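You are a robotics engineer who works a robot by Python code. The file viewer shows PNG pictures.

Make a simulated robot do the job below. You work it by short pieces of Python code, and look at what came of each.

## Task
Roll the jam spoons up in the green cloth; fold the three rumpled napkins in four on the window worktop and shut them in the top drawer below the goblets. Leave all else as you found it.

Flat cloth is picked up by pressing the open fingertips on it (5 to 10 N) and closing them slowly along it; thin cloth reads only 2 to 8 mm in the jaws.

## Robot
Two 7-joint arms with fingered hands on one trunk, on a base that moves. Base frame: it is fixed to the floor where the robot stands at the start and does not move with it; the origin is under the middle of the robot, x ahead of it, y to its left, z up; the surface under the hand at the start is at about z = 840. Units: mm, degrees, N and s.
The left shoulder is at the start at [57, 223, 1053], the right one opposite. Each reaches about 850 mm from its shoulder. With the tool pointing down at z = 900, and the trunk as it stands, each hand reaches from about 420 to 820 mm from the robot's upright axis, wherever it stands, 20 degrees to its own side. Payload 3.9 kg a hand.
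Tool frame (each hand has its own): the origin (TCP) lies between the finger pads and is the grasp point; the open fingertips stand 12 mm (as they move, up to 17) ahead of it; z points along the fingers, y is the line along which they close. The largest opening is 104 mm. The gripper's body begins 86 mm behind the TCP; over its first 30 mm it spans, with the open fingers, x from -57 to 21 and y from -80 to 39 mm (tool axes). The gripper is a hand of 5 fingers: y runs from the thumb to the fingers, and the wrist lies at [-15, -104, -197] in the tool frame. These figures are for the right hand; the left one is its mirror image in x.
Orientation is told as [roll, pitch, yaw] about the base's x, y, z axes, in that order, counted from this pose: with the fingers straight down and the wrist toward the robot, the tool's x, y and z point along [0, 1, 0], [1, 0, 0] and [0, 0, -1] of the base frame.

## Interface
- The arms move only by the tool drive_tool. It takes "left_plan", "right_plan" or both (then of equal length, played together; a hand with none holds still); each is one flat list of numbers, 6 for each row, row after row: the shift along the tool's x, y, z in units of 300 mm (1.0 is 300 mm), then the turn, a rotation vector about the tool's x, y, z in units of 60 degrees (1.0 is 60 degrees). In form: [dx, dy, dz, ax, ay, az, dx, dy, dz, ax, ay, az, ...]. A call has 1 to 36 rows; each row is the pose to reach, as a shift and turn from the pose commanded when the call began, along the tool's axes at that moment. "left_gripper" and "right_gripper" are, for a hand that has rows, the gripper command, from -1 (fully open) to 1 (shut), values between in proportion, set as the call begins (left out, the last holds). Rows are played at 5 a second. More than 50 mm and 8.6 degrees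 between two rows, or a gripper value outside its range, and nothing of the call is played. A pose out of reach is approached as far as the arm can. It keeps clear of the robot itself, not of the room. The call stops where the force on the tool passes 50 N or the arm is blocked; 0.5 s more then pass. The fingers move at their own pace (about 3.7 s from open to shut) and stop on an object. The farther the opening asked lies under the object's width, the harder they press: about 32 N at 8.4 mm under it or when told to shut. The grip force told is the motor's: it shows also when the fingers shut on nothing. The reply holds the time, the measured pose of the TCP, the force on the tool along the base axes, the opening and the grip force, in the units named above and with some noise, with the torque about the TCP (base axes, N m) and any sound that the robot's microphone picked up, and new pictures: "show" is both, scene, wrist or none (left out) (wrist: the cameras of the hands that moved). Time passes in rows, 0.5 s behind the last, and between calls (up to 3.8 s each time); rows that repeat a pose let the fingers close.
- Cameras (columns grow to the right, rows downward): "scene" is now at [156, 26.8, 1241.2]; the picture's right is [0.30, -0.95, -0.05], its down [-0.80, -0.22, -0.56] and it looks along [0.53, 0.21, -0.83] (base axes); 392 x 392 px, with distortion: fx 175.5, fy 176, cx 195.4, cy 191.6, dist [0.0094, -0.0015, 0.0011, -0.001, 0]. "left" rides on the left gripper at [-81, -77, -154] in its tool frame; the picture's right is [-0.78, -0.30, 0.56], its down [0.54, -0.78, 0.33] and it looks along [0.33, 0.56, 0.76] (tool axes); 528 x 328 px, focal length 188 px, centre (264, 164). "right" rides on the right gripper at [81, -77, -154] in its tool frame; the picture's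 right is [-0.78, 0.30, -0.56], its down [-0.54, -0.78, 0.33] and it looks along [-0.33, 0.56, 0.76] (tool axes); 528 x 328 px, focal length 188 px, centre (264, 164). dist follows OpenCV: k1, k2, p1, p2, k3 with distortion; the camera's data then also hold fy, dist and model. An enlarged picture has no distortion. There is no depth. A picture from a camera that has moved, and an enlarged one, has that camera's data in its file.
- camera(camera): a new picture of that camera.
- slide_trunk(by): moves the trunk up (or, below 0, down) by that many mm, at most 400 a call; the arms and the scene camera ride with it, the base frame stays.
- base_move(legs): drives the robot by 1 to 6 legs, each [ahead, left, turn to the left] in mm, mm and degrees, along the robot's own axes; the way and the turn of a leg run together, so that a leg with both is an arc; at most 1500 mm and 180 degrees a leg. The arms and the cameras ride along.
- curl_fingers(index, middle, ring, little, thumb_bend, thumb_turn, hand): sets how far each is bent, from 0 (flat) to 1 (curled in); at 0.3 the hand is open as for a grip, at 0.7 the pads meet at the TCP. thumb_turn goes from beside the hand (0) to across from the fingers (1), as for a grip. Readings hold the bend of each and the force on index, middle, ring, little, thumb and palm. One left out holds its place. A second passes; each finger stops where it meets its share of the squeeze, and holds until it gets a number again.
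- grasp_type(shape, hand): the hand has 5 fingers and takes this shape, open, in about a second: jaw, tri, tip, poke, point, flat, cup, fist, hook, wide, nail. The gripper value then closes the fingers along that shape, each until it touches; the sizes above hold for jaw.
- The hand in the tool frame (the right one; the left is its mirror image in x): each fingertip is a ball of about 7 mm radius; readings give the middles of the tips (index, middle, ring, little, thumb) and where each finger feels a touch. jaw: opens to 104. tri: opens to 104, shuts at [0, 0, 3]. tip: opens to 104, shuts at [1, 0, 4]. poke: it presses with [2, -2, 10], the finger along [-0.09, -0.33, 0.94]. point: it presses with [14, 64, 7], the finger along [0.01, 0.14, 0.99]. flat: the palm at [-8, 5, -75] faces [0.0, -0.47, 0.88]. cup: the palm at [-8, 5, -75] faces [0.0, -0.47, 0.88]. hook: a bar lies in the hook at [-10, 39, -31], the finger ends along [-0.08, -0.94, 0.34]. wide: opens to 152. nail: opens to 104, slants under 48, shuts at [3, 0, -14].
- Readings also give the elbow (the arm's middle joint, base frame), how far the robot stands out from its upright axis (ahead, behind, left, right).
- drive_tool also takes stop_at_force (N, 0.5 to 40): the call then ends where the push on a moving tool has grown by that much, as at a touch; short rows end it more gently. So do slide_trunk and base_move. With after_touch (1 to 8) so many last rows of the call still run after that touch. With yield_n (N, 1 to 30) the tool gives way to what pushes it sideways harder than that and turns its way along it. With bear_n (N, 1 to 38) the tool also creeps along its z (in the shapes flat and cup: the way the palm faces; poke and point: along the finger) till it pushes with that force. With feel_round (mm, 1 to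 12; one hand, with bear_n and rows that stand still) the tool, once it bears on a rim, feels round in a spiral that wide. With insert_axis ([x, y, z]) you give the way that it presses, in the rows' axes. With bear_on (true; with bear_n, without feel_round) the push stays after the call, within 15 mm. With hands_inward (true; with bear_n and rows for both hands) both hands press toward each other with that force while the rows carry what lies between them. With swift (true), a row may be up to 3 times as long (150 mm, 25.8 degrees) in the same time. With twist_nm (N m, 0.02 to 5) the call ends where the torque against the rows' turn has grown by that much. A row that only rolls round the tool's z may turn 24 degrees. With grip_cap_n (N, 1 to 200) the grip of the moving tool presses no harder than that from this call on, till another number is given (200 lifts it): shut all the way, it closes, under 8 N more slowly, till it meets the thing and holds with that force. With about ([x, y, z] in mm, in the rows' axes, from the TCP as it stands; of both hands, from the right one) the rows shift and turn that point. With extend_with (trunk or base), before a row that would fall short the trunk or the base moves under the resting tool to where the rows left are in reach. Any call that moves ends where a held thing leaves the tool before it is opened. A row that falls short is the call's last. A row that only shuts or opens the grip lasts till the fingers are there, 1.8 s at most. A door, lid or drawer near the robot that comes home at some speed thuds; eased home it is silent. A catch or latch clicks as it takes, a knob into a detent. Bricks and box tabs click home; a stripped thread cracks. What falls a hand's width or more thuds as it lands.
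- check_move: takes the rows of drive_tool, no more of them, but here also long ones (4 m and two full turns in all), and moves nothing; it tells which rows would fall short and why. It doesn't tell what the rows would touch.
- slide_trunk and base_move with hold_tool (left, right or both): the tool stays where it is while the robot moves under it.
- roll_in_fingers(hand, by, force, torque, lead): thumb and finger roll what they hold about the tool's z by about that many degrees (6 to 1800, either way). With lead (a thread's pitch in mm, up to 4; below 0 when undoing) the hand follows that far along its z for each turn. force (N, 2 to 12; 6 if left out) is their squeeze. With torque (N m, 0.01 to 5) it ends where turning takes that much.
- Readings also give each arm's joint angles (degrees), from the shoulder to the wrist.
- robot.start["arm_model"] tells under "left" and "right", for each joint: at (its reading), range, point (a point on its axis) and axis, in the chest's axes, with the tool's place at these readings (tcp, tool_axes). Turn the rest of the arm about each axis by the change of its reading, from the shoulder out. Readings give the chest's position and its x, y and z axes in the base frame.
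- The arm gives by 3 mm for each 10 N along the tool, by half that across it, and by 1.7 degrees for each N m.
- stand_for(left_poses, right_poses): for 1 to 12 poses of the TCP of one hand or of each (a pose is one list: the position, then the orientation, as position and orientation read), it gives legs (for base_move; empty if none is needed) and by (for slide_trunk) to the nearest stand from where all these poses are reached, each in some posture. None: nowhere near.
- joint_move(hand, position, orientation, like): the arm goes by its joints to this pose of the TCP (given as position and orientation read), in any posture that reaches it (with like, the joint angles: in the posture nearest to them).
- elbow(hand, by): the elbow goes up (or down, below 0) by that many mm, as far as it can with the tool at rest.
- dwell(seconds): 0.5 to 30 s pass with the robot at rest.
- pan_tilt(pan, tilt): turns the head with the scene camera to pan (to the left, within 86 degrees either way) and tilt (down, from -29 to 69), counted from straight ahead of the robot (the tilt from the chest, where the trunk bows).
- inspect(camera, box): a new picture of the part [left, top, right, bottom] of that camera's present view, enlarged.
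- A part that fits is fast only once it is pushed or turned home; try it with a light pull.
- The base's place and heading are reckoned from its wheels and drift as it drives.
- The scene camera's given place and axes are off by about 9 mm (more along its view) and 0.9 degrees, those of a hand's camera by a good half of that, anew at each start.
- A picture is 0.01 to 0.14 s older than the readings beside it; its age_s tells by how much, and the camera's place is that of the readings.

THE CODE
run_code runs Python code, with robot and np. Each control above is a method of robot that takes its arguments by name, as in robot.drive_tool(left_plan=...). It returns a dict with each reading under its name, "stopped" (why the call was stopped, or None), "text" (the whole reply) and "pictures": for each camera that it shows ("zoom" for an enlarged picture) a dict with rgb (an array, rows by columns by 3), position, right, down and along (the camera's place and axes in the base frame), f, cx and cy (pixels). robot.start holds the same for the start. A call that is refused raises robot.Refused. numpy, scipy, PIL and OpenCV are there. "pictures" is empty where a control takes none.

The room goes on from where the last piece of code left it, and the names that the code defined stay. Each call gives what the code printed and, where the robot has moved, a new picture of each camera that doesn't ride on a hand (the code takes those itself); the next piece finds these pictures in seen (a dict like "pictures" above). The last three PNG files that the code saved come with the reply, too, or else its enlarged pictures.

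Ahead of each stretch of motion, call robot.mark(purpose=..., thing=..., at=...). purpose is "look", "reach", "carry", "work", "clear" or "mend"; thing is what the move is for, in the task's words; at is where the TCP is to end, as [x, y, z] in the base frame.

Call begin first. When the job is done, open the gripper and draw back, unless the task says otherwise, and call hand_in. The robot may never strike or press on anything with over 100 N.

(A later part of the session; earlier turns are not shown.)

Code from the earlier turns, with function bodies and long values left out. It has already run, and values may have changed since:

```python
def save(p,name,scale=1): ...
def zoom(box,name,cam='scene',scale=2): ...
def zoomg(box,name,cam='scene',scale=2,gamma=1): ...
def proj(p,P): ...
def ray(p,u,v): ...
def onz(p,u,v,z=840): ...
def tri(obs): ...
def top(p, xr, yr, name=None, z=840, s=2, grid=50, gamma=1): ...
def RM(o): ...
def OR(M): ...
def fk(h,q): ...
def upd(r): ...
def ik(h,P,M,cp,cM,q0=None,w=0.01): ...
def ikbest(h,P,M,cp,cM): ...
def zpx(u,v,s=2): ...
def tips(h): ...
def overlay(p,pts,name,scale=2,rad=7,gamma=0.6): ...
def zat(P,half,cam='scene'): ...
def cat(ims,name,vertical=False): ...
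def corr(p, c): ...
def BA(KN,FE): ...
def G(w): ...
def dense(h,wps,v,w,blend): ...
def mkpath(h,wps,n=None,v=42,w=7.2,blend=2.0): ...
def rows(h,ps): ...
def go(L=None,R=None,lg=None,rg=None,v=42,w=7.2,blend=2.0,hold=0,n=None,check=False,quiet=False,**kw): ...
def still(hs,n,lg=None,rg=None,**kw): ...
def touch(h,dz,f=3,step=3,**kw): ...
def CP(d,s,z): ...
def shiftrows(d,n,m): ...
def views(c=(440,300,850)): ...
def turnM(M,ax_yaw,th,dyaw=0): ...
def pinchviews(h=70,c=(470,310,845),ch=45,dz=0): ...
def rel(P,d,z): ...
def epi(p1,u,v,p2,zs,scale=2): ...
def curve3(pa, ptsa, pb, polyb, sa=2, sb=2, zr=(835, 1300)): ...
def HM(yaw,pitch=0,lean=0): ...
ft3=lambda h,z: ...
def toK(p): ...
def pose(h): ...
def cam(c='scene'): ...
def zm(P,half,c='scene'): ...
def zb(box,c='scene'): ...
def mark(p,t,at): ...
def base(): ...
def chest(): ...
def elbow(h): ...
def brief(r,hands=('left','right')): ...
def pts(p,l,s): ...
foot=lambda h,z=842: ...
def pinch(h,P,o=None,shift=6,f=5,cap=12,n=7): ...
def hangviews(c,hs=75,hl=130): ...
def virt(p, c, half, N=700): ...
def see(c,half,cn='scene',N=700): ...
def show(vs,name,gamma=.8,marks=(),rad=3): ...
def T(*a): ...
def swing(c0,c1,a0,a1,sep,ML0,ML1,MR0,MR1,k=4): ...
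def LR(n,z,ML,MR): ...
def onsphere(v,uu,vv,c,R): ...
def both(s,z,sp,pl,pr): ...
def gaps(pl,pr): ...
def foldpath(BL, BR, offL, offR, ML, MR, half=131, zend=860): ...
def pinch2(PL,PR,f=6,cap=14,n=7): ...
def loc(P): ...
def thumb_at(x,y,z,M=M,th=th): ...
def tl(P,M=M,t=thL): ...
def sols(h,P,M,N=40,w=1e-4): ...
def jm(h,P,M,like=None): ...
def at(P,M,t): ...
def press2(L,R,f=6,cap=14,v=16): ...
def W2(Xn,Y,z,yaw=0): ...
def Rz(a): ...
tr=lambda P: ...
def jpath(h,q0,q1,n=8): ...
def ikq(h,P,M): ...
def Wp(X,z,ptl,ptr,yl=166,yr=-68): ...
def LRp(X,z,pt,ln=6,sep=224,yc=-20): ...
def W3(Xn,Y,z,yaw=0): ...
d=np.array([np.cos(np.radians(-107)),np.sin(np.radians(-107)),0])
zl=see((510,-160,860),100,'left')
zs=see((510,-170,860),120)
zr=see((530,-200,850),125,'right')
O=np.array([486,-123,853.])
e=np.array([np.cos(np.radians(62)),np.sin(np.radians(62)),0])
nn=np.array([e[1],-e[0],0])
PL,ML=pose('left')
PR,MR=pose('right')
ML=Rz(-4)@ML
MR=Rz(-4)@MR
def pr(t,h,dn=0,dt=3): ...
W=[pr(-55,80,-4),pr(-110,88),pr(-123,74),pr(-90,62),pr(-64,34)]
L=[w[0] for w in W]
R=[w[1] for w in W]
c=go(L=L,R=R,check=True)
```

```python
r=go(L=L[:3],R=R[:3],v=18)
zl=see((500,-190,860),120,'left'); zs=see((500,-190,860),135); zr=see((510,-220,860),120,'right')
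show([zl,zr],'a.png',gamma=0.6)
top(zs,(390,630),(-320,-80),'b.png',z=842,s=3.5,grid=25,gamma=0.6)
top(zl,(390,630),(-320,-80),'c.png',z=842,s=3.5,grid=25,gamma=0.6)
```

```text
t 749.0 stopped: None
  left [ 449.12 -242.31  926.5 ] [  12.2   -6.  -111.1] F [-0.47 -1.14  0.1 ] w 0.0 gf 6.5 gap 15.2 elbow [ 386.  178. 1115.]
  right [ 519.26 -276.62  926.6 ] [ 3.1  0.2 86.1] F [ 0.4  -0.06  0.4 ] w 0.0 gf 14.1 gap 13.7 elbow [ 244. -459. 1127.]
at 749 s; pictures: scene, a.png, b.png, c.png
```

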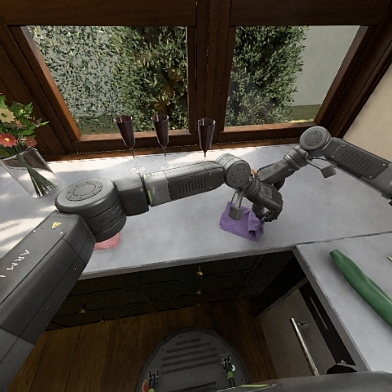

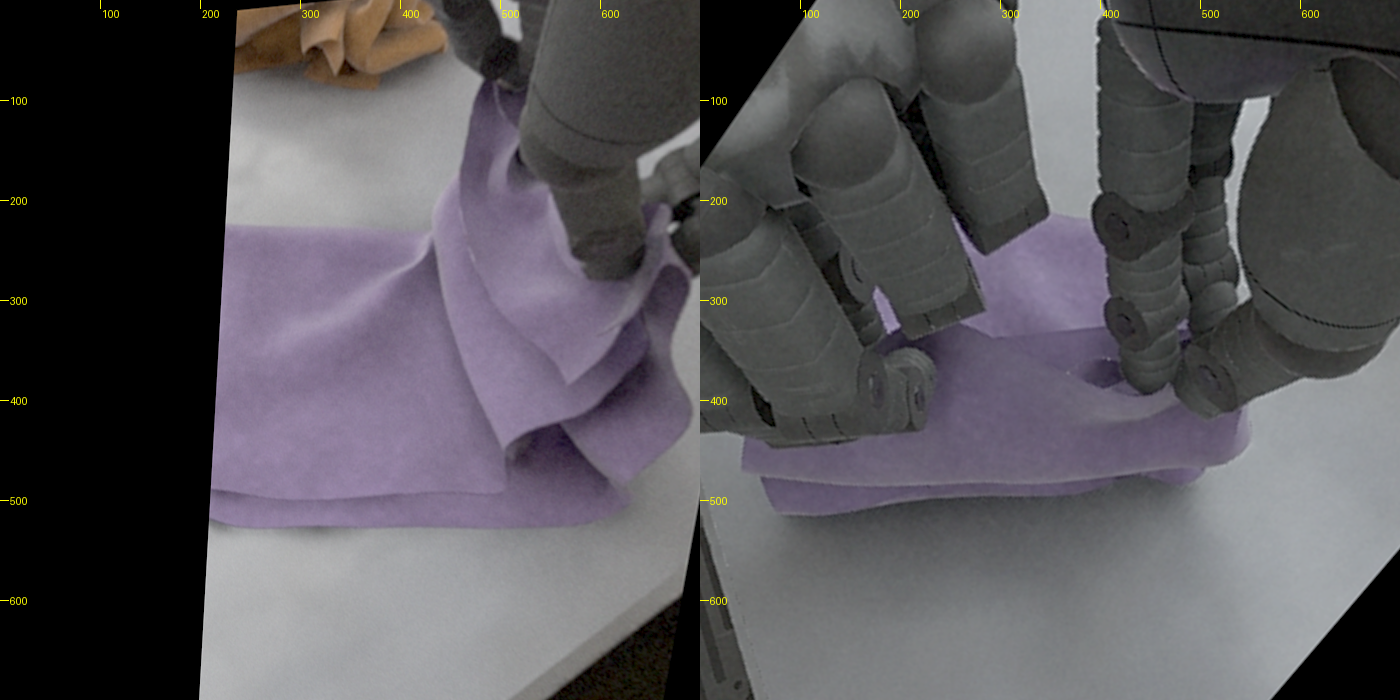

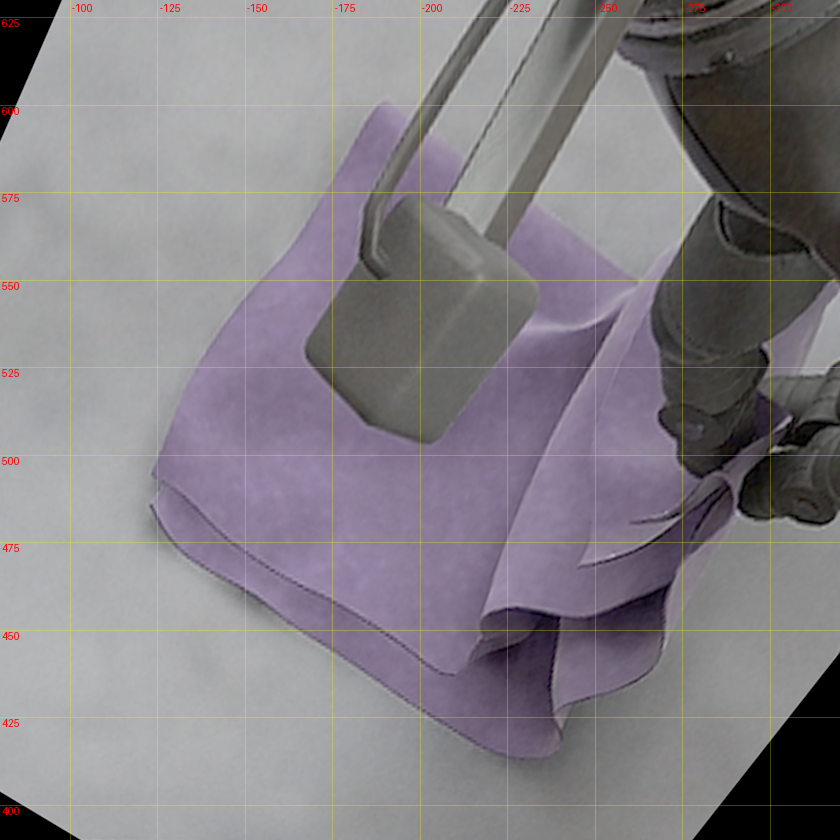

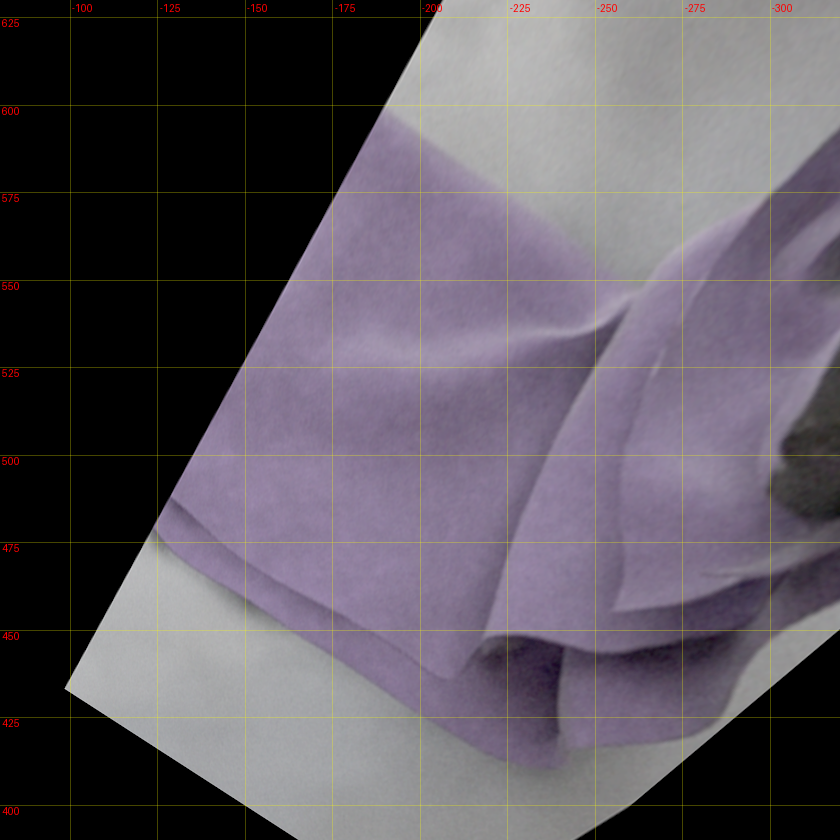

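```python
W=[pr(-135,98),pr(-172,82),pr(-170,62)]
L=[w[0] for w in W]; R=[w[1] for w in W]
print([np.round(x[0]) for x in L],[np.round(x[0]) for x in R])
c=go(L=L,R=R,check=True)
```

```text
[array([ 443., -253.,  951.]), array([ 426., -286.,  935.]), array([ 426., -284.,  915.])] [array([ 514., -287.,  951.]), array([ 497., -320.,  935.]), array([ 498., -318.,  915.])]
5 rows; every row is in reach
left fingertips at the last pose, as now bent (base frame): [[226.0, 454.0, 911.0], [224.0, 471.0, 913.0], [210.0, 477.0, 983.0], [210.0, 488.0, 991.0], [214.0, 462.0, 912.0]]
right fingertips at the last pose, as now bent (base frame): [[241.0, 529.0, 912.0], [238.0, 549.0, 912.0], [244.0, 567.0, 980.0], [245.0, 580.0, 984.0], [249.0, 539.0, 912.0]]
at 749 s; pictures: scene
```

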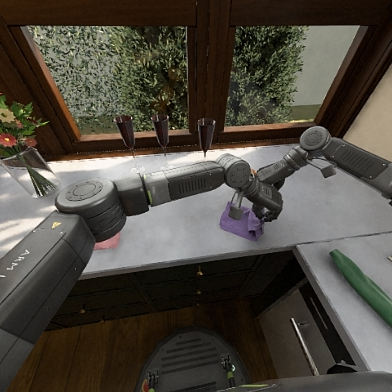

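```python
r=go(L=L,R=R,v=18)
zl=see((480,-230,860),110,'left'); zs=see((490,-210,860),145); zr=see((490,-270,860),120,'right')
show([zl,zr],'a.png',gamma=0.6)
top(zs,(380,630),(-340,-90),'b.png',z=842,s=3.5,grid=25,gamma=0.6)
```

```text
t 750.8 stopped: None
  left [ 426.66 -284.18  916.  ] [  11.7   -6.6 -111.1] F [-0.26 -1.07  0.2 ] w 0.0 gf 6.1 gap 15.2 elbow [ 372.  140. 1112.]
  right [ 497.78 -318.03  914.8 ] [ 2.7 -0.3 86.1] F [0.11 0.08 0.2 ] w 0.0 gf 14.6 gap 13.7 elbow [ 215. -474. 1125.]
at 751 s; pictures: scene, a.png, b.png
```

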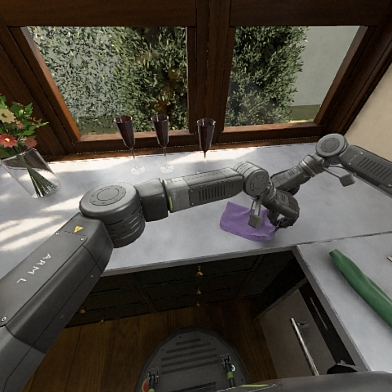

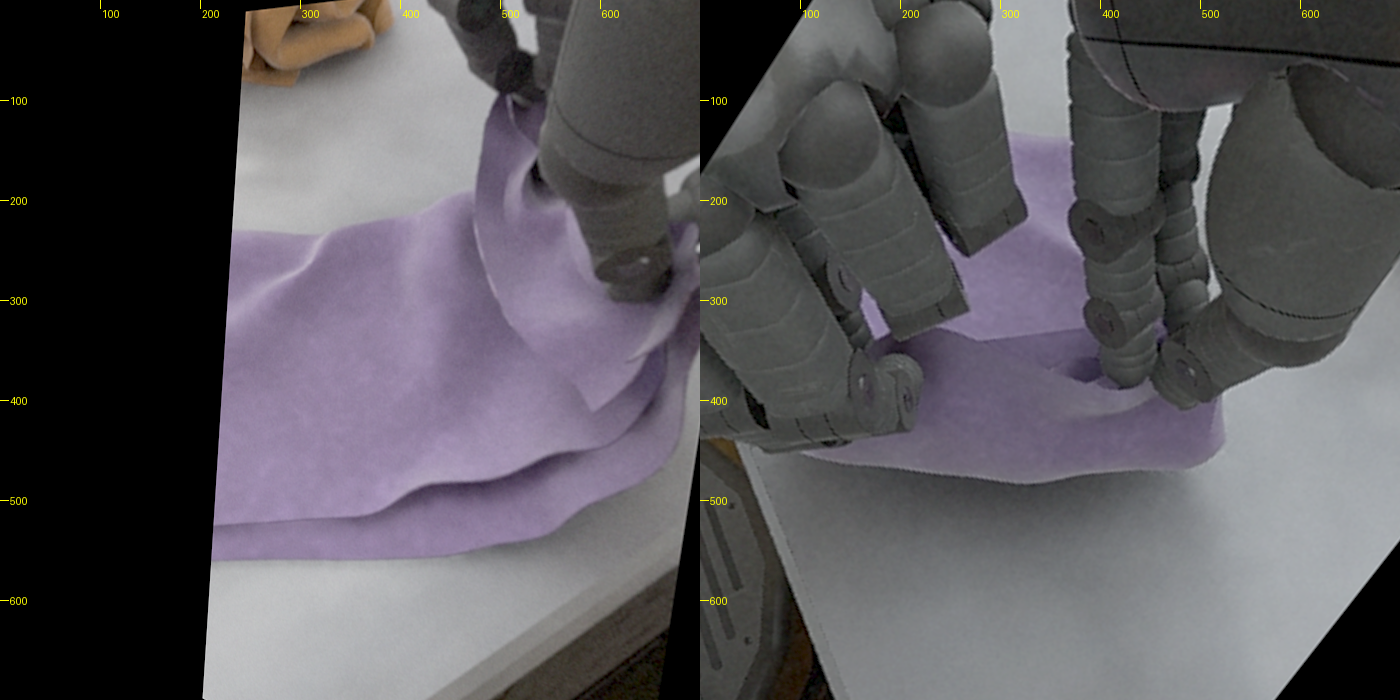

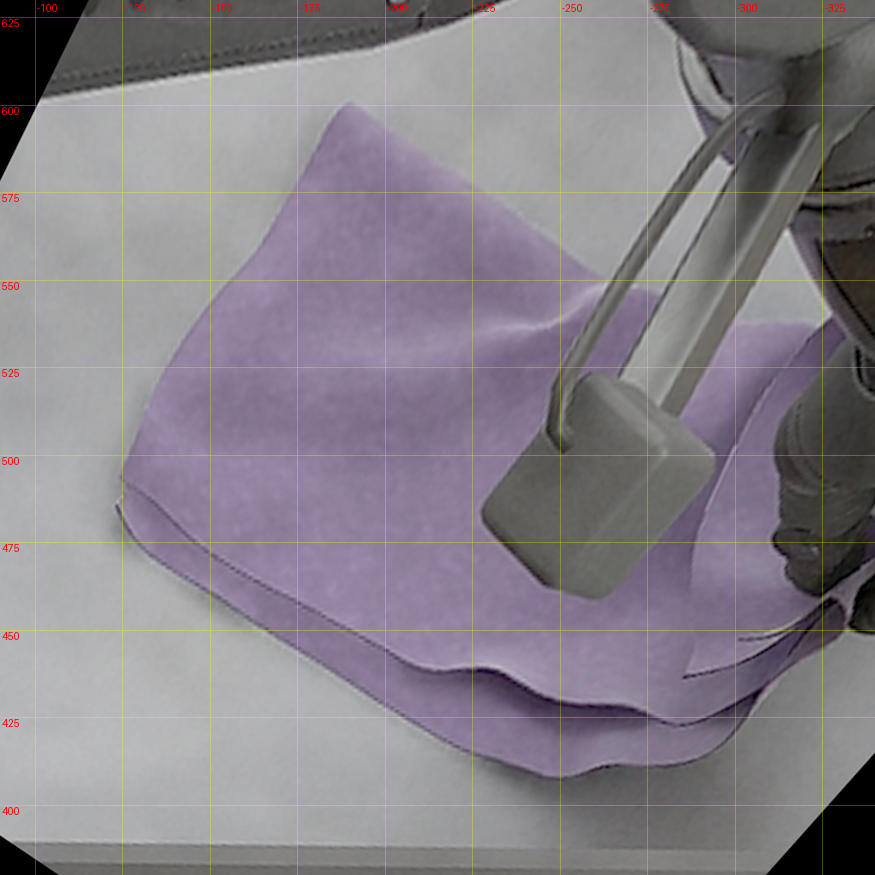

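```python
def pr2(t,h,k=1,dt=4): return (O+e*t+nn*(23+2*k)+[0,0,h],ML),(O+e*(t+dt)+nn*(102+7*k)+[0,0,h],MR)
W=[pr2(-142,75,0.2),pr2(-113,75,0.4),pr2(-84,60,0.7),pr2(-63,33,1),pr2(-54,8,1)]
L=[w[0] for w in W]; R=[w[1] for w in W]
mark('work','purple napkin',L[-1][0])
r=go(L=L,R=R,v=16)
zl=see((490,-190,850),110,'left'); zs=see((500,-200,850),135); zr=see((510,-220,850),120,'right')
show([zl,zr],'a.png',gamma=0.6)
top(zs,(380,630),(-340,-90),'b.png',z=842,s=3.5,grid=25,gamma=0.6)
```

```text
t 753.7 stopped: None
  left [ 482.49 -182.64  861.1 ] [  12.2   -6.  -111.2] F [ 1.43 -3.34  1.7 ] w 0.0 gf 14.5 gap 14.6 elbow [ 387.  225. 1074.]
  right [ 559.13 -218.12  862.2 ] [ 2.7  0.1 86. ] F [-1.84  1.89  2.1 ] w 0.0 gf 14.1 gap 13.0 elbow [ 289. -417. 1098.]
at 754 s; pictures: scene, a.png, b.png
```

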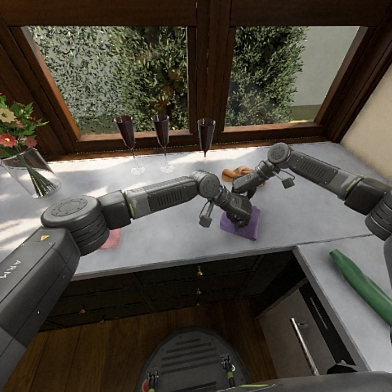

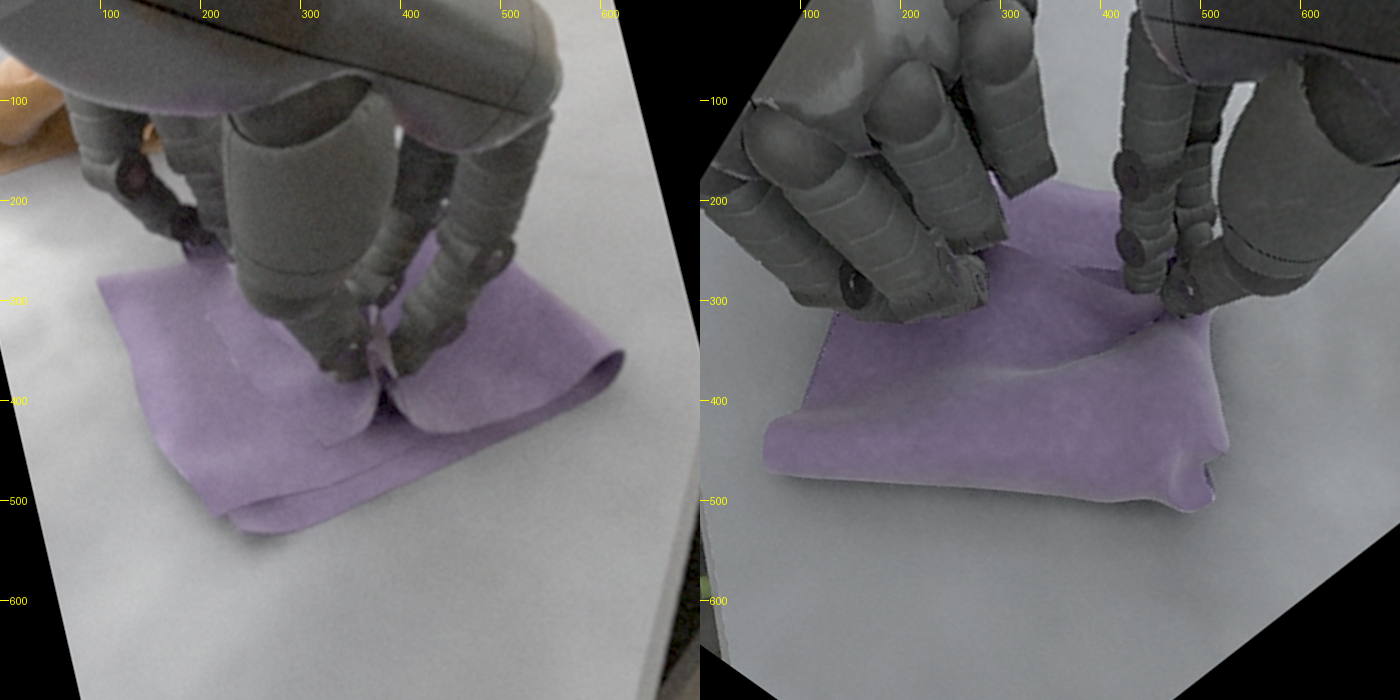

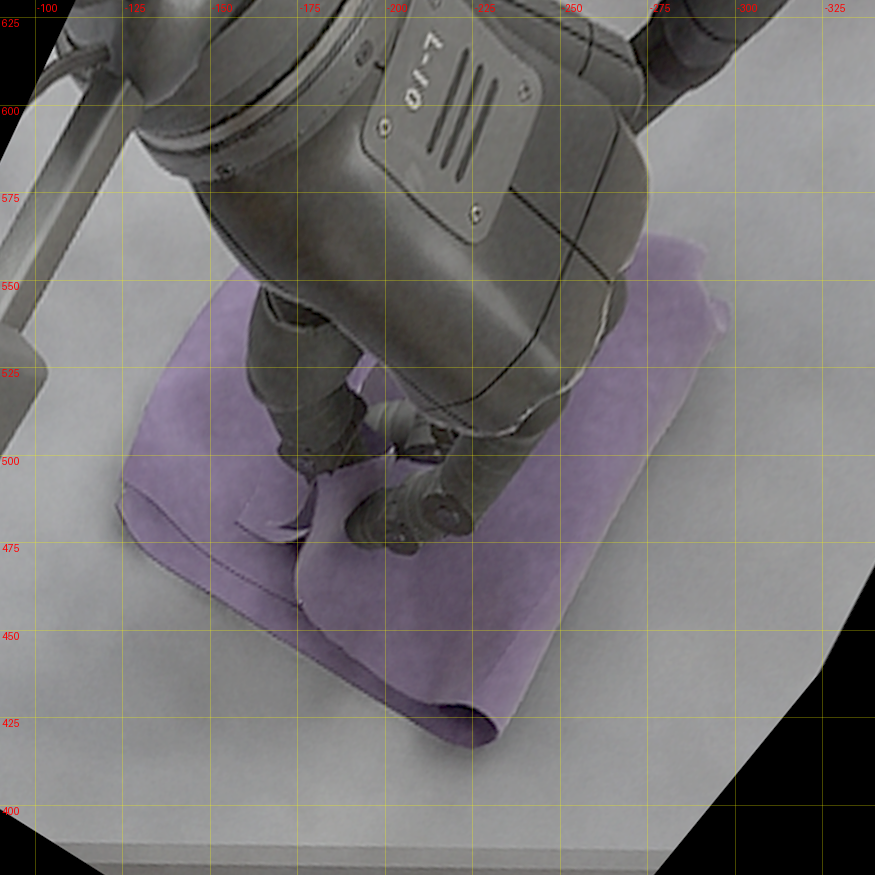

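```python
PL,ML=pose('left'); PR,MR=pose('right')
mark('clear','purple napkin',PL+e*40+[0,0,90])
r=go(L=[(PL+e*3+nn*1.5+[0,0,-2],None),(PL+e*13+nn*1.5+[0,0,-2.5],None)],R=[(PR+e*3-nn*1.5+[0,0,-2.5],None),(PR+e*13-nn*1.5+[0,0,-3],None)],lg=G(27),rg=G(27),n=6)
PL,ML=pose('left'); PR,MR=pose('right')
r=go(L=[(PL+e*6+[0,0,22],None),(PL+e*60+[0,0,70],None)],R=[(PR+e*6+[0,0,22],None),(PR+e*40+[0,0,75],None)],v=30)
zl=see((500,-200,850),110,'left'); zs=see((500,-200,850),135); zr=see((510,-200,850),120,'right')
show([zl,zr],'a.png',gamma=0.6)
top(zs,(380,630),(-340,-90),'b.png',z=842,s=3.5,grid=25,gamma=0.6)
```

```text
t 755.5 stopped: None
  left [ 490.48 -171.69  858.5 ] [  12.1   -6.  -111.1] F [-0.56 -1.03  0.4 ] w 29.4 gf 0.0 gap 42.1 elbow [ 387.  232. 1072.]
  right [ 564.48 -206.58  858.  ] [ 2.7  0.2 86.1] F [ 0.47 -0.27  0.2 ] w 28.6 gf 0.2 gap 43.4 elbow [ 296. -410. 1095.]
t 757.2 stopped: None
  left [ 518.48 -118.31  928.1 ] [  12.1   -6.  -111.1] F [-0.64 -0.92  0.2 ] w 29.4 gf 0.0 gap 42.1 elbow [ 396.  277. 1108.]
  right [ 583.15 -171.83  933.2 ] [ 2.7  0.2 86.1] F [ 0.37 -0.26  0.3 ] w 28.6 gf 0.0 gap 43.4 elbow [ 318. -392. 1124.]
at 757 s; pictures: scene, a.png, b.png
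```

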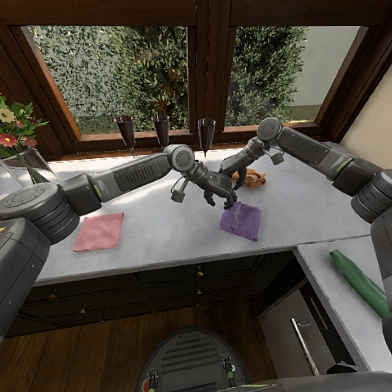

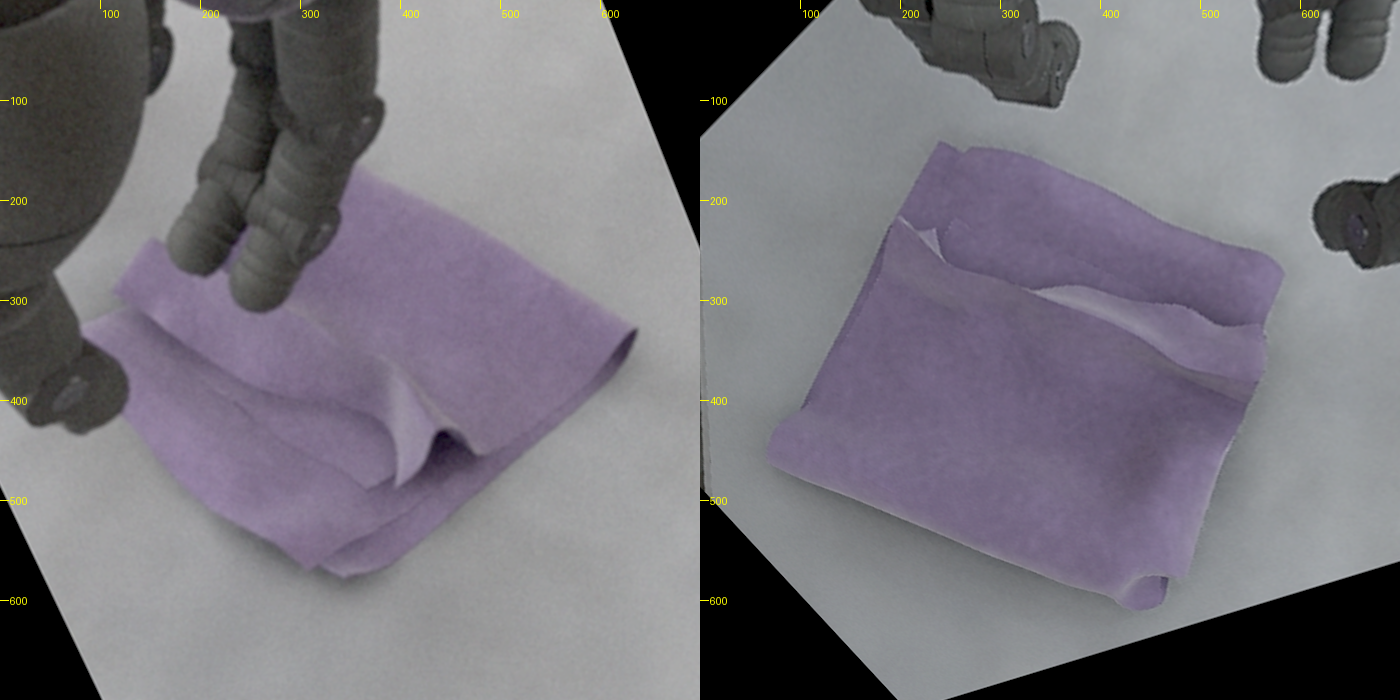

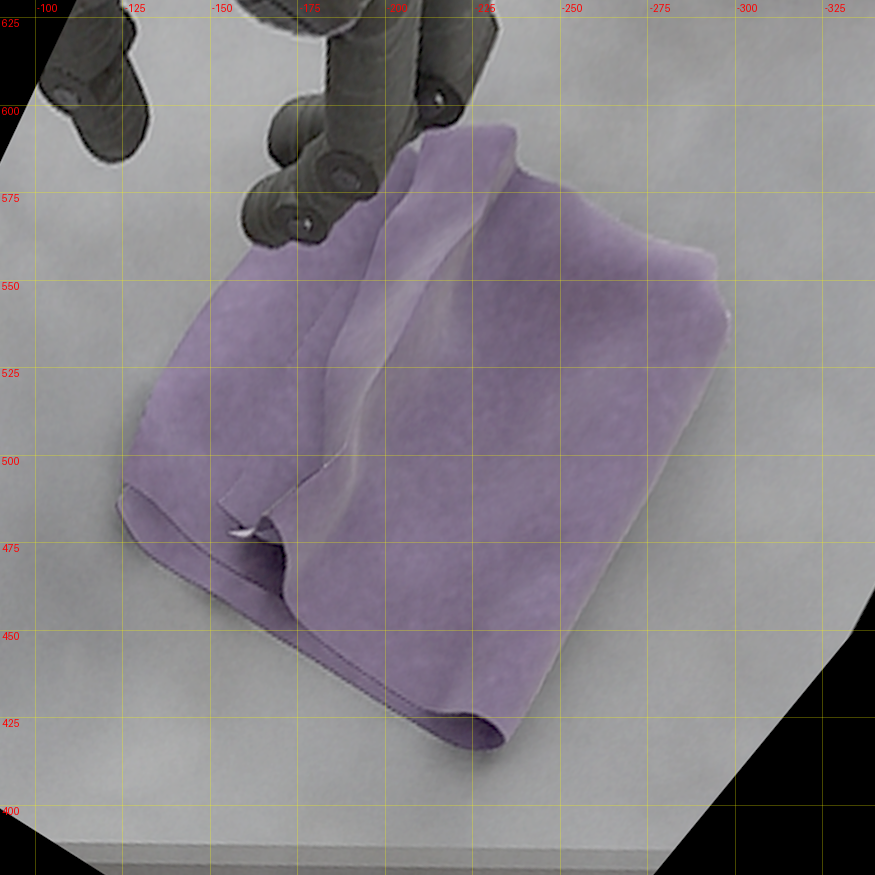

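```python
def Kp(t,n,z): 
    p=O+e*t+nn*n; p[2]=z; return p
MRp=HM(62,-30,0); th=np.array([0,-8,3.])
PRp=Kp(-108,67,852)-MRp@th
MLs=HM(-23,-3,4)
w=66
thl=np.array([0,-(w/2+7.5),2.3])
PLs=Kp(-40,28,853)-MLs@thl
print(np.round(PRp),np.round(PLs))
idx=PLs+MLs@np.array([-7,w/2+7,3.5]); print('index t,n',(idx-O)@e,(idx-O)@nn,idx[2])
L=[(PLs+[0,0,26]-e*4,MLs),(PLs,MLs),(PLs+e*40,MLs)]
R=[(PRp+[0,0,26],MRp),(PRp,MRp),(PRp,MRp)]
c=go(L=L,R=R,check=True)
```

```text
[ 497. -245.  859.] [ 529. -187.  857.]
index t,n -39.858877212563264 108.77294890748198 855.5299820450299
16 rows; every row is in reach
left fingertips at the last pose, as now bent (base frame): [[84.0, 583.0, 854.0], [68.0, 587.0, 856.0], [48.0, 560.0, 913.0], [36.0, 561.0, 921.0], [65.0, 544.0, 853.0]]
right fingertips at the last pose, as now bent (base frame): [[147.0, 525.0, 866.0], [153.0, 542.0, 866.0], [209.0, 539.0, 903.0], [217.0, 548.0, 908.0], [186.0, 521.0, 845.0]]
at 757 s; pictures: scene
```

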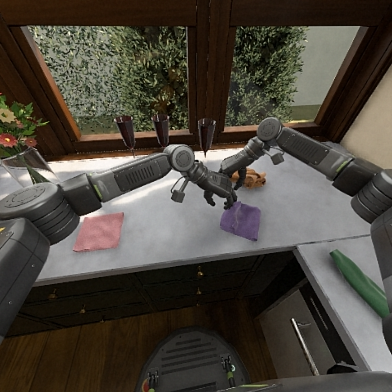

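```python
th=np.array([0,-13,2.6]); PRp=Kp(-108,67,853)-MRp@th
L=[(np.array([515,-105,925.]),HM(-62,-3,6)),(PLs+[0,0,30]+e*6,MLs),(PLs+[0,0,18],MLs)]
R=[(PRp+[15,0,45],HM(66,-24,0)),(PRp+[0,0,16],MRp),(PRp+[0,0,1],MRp)]
mark('work','purple napkin',PLs+e*40)
r=go(L=L,R=R,lg=G(w),rg=G(12),v=35)
r=still(['right'],3,bear_n=7,bear_on=True)
print(np.round(tips('left'))[[0,1,4]],np.round(tips('right'))[[0,1,4]])
zl=see((530,-185,850),80,'left'); zr=see((520,-200,850),100,'right')
mk=[np.array([p[0],p[1],847]) for h in('left',) for p in np.array(tips(h))[[0,1,4]]]
show([zl,zr],'a.png',marks=mk,gamma=0.6)
```

```text
t 760.7 stopped: None
  left [ 529.41 -187.35  876.  ] [  3.9  -2.9 -23.2] F [-0.63 -0.82  0.1 ] w 64.5 gf 0.0 gap 81.7 elbow [ 378.  161. 1097.]
  right [ 499.18 -240.1   862.1 ] [  0.2 -29.8  61.5] F [0.03 0.2  0.1 ] w 11.6 gf 0.1 gap 27.5 elbow [ 149. -492. 1085.]
t 761.7 stopped: None
  right [ 500.7 -238.   857.6] [  0.2 -29.8  61.5] F [-0.84 -0.89  4.4 ] w 13.0 gf 0.2 gap 25.5 elbow [ 151. -490. 1082.]
  >> right_still pressing with: 7
[[ 562. -212.  873.]
 [ 569. -196.  875.]
 [ 491. -171.  871.]] [[ 499. -222.  861.]
 [ 515. -231.  860.]
 [ 497. -245.  850.]]
at 762 s; pictures: scene, a.png
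```

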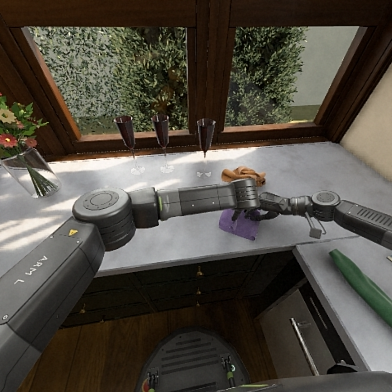

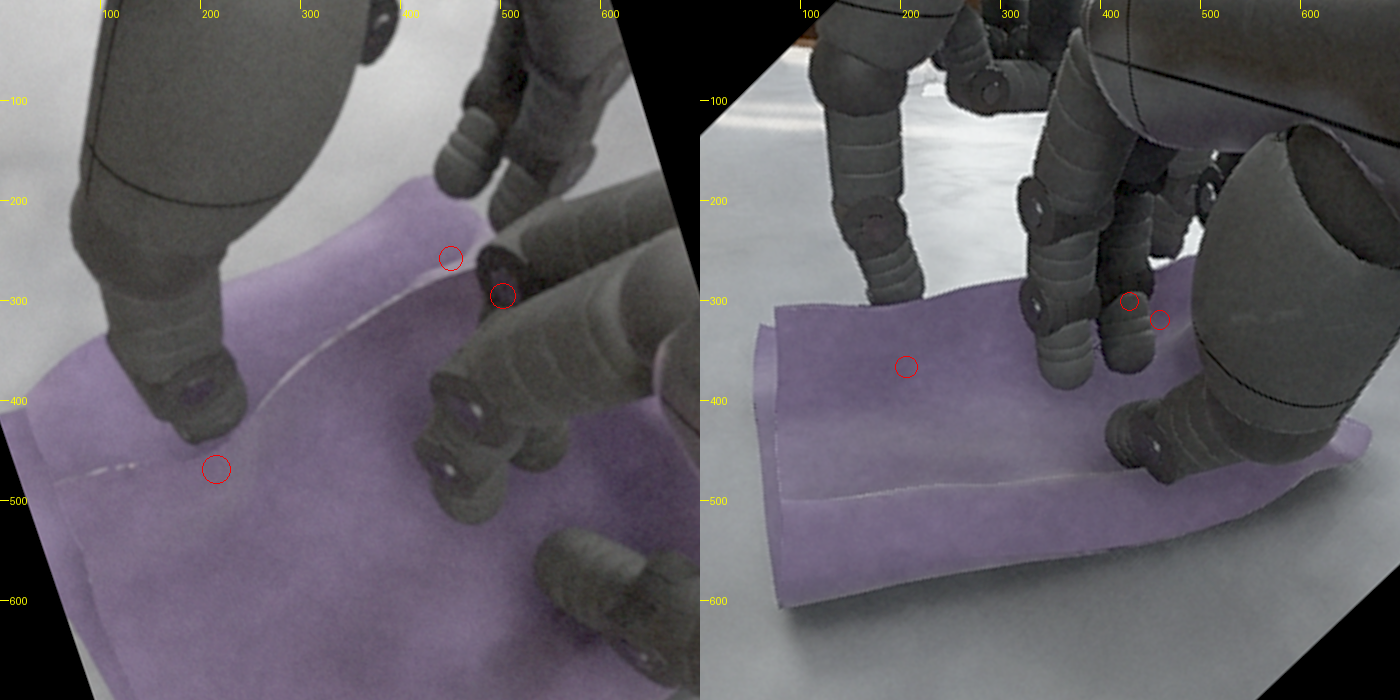

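```python
zs=see((480,-180,850),75); zl=see((490,-170,850),60,'left')
show([zs,zl],'a.png',gamma=0.6)
```

```text
at 762 s; pictures: a.png
```

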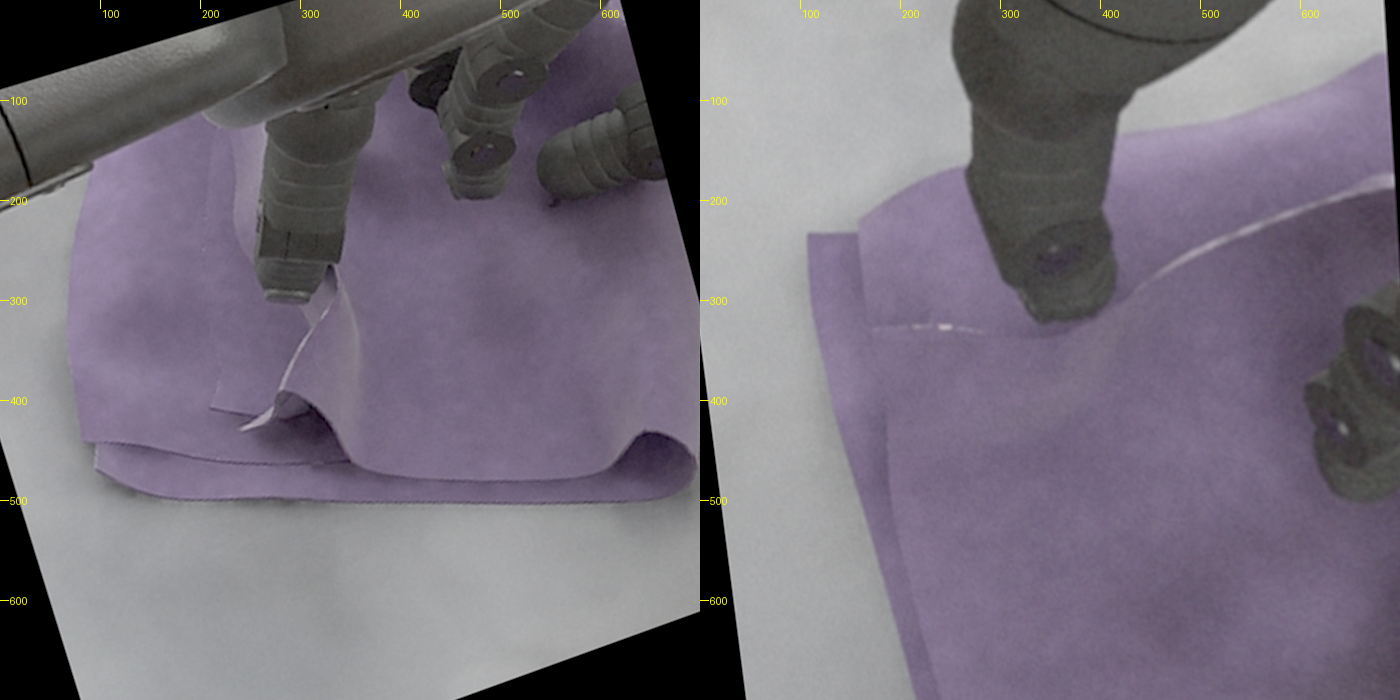

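```python
r=go(L=[(PLs-e*3+[0,0,1],None)],v=12,quiet=True)
r=still(['left'],2,bear_n=3.5)
zs0=see((480,-180,850),75)
PL,_=pose('left')
r=go(L=[(PL+e*36,None)],n=7,bear_n=3.5)
zs=see((480,-180,850),75); zl=see((540,-170,850),90,'left')
show([zs0,zs],'a.png',gamma=0.6); show([zl],'b.png',gamma=0.6)
```

```text
t 764.7 stopped: None
  left [ 527.56 -190.31  856.1 ] [  3.9  -3.  -23.4] F [-0.54 -0.93  2.  ] w 64.5 gf 0.0 gap 81.9 elbow [ 371.  157. 1075.]
  >> right_still pressing with: 7
t 766.7 stopped: None
  left [ 544.44 -158.84  855.1 ] [  3.9  -2.8 -23.3] F [-1.44 -2.21  2.5 ] w 65.6 gf 0.1 gap 81.9 elbow [ 379.  186. 1073.]
  >> right_still pressing with: 7
at 767 s; pictures: scene, a.png, b.png
```

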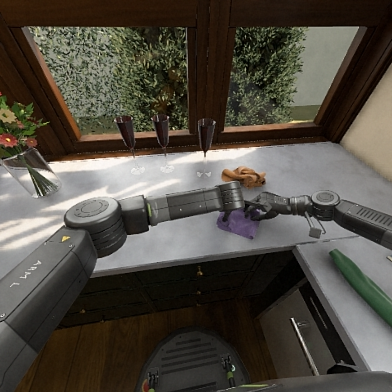

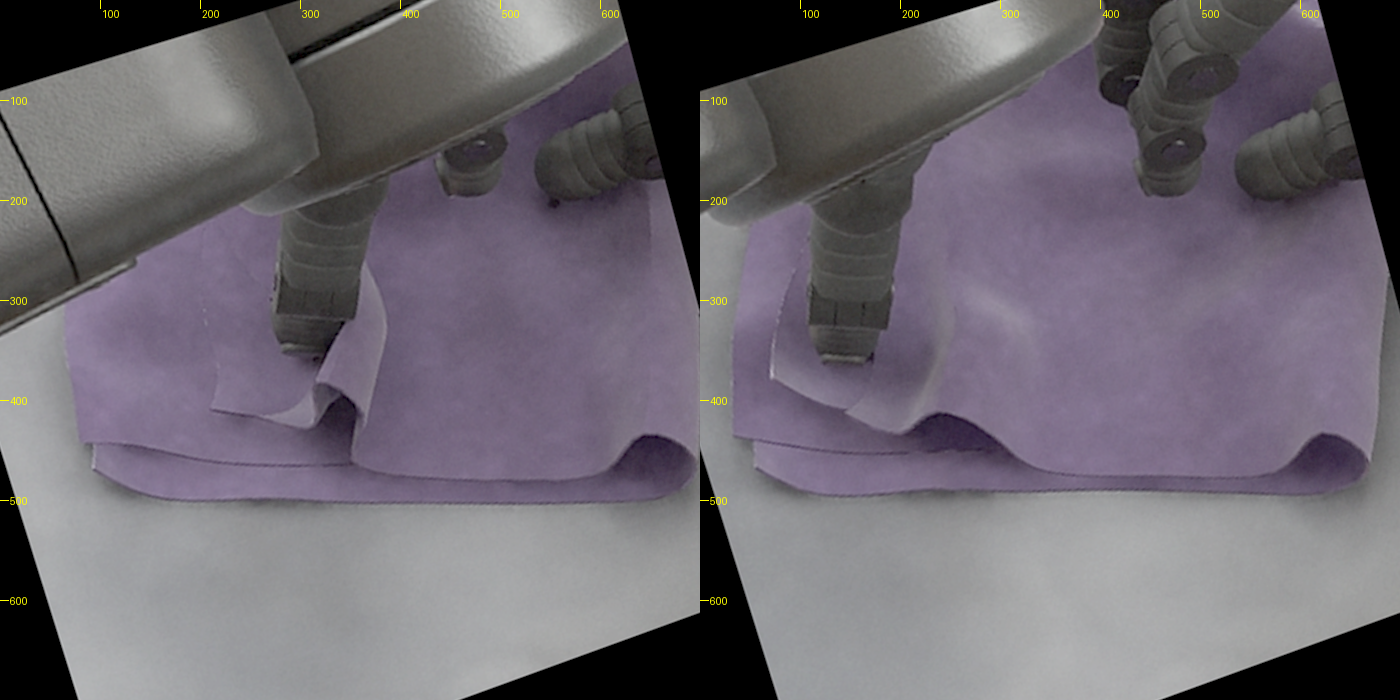

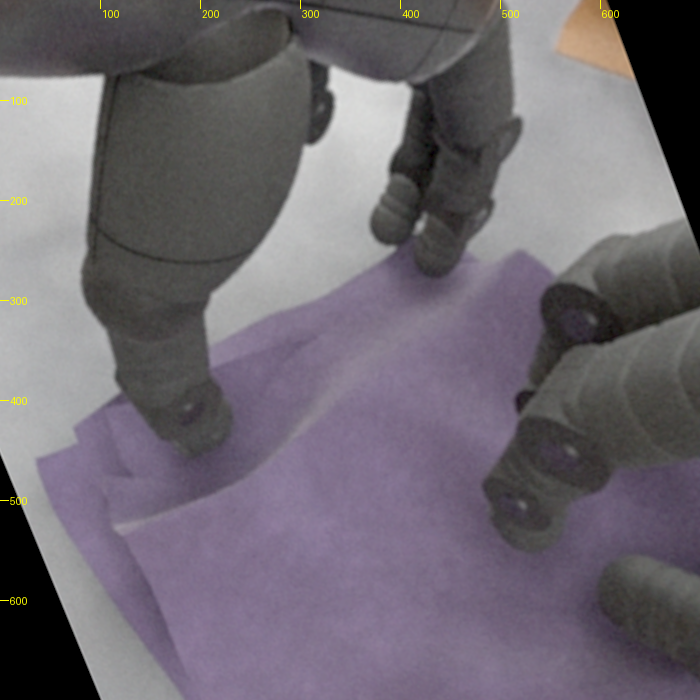

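```python
PL,ML=pose('left'); PR,MR=pose('right')
L=[(PL+[0,0,22],None),(np.array([520,-60,950.]),HM(-15,0,0)),(np.array([490,60,1000.]),HM(-10,0,-5)),(np.array([470,170,1020.]),HM(-10,0,-8))]
R=[(PR+[0,0,22],None),(np.array([520,-245,945.]),HM(40,-26,0)),(np.array([570,-215,955.]),HM(0,-22,0)),(np.array([630,-175,945.]),HM(-40,-20,0))]
mark('reach','orange napkin',R[-1][0])
c=go(L=L,R=R,check=True)
```

```text
17 rows; every row is in reach
left fingertips at the last pose, as now bent (base frame): [[-228.0, 479.0, 1015.0], [-244.0, 479.0, 1014.0], [-270.0, 432.0, 1068.0], [-283.0, 432.0, 1074.0], [-238.0, 398.0, 1014.0]]
right fingertips at the last pose, as now bent (base frame): [[81.0, 665.0, 941.0], [96.0, 655.0, 941.0], [89.0, 614.0, 990.0], [98.0, 605.0, 996.0], [75.0, 638.0, 933.0]]
at 767 s; pictures: scene
```

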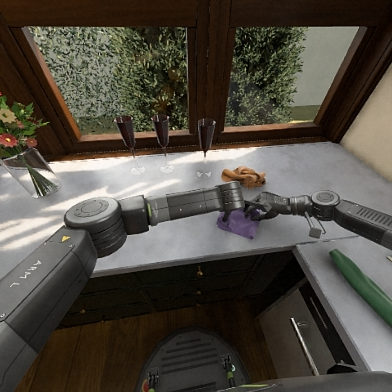

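```python
r=go(L=L,R=R,lg=G(45),rg=G(40),v=42)
zs=see((505,-200,850),120); zr=see((720,-250,850),130,'right'); zs2=see((720,-280,850),130)
top(zs,(380,630),(-340,-90),'b.png',z=842,s=3.5,grid=25,gamma=0.6)
show([zr,zs2],'a.png',gamma=0.7)
```

```text
t 771.3 stopped: None
  left [ 469.03  171.12 1017.3 ] [-8.1 -0.3 -9.7] F [-0.64 -0.92  0.5 ] w 44.8 gf 0.0 gap 59.9 elbow [ 287.  510. 1126.]
  right [ 630.11 -174.92  940.4 ] [  0.  -20.1 -39.8] F [ 0.08 -0.11  0.  ] w 41.6 gf 0.0 gap 57.3 elbow [ 335. -338. 1050.]
at 771 s; pictures: scene, b.png, a.png
```

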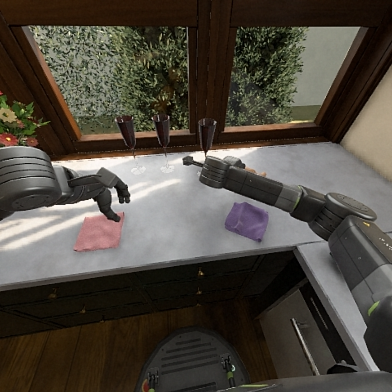

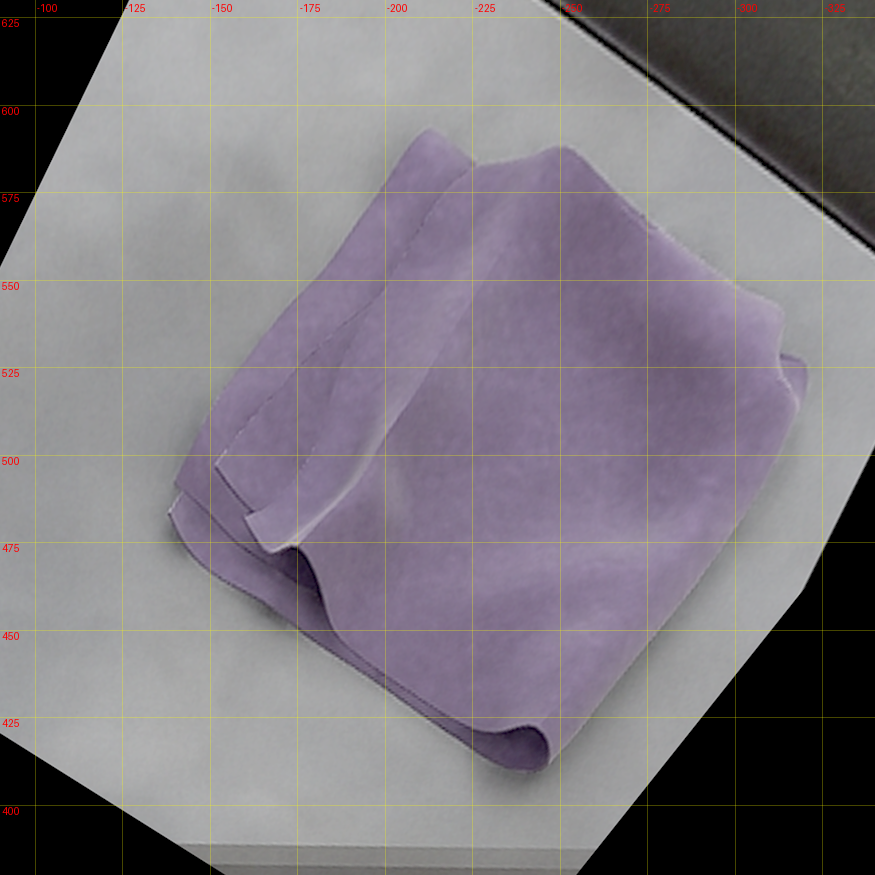

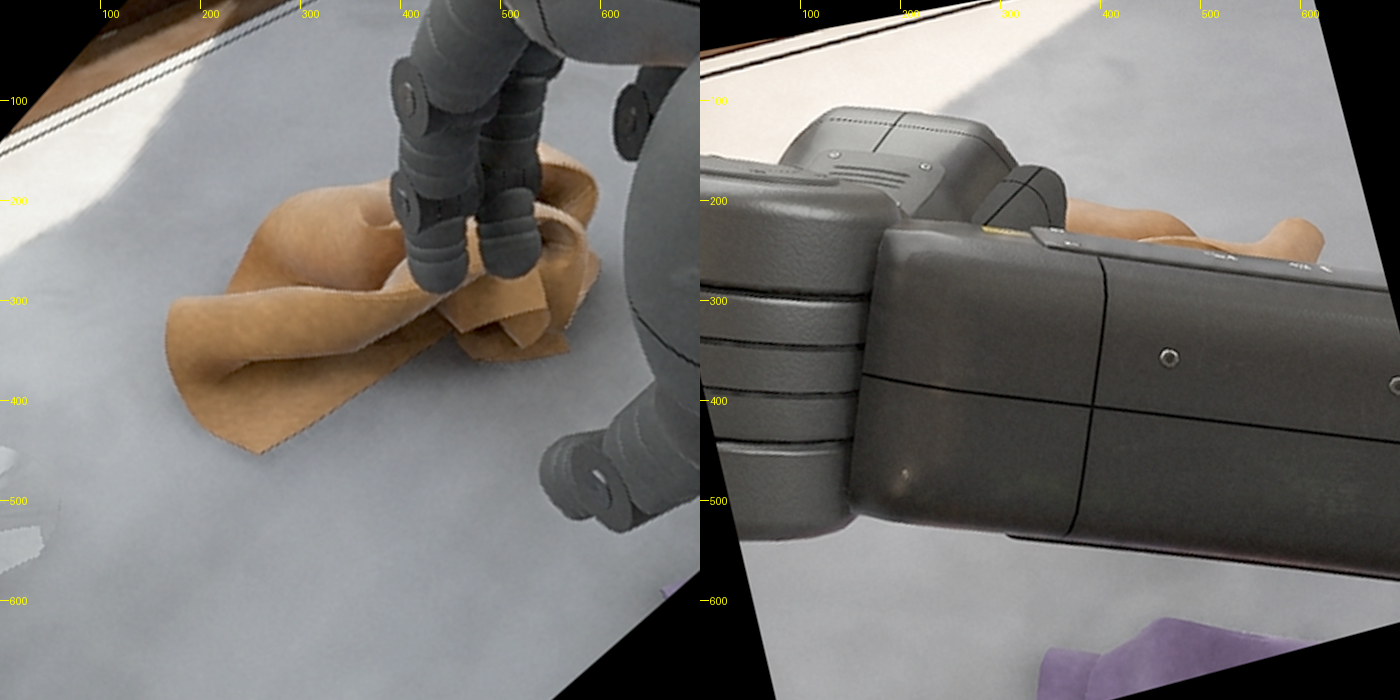

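```python
zr=see((725,-215,850),65,'right'); zl=see((725,-250,850),110,'left')
mk=[np.array([716,-195,849.]),np.array([699,-279,845.]),np.array([770,-214,850.]),np.array([646,-301,850.])]
show([zr,zl],'a.png',gamma=0.7,marks=mk)
zr2=see((720,-270,850),130,'right')
top(zr2,(630,830),(-380,-150),'b.png',z=846,s=4,grid=25,gamma=0.7)
print(zr['position'],zl['position'])
```

```text
[ 587.94  -32.83 1056.82] [ 375.54  124.04 1180.61]
at 771 s; pictures: a.png, b.png
```

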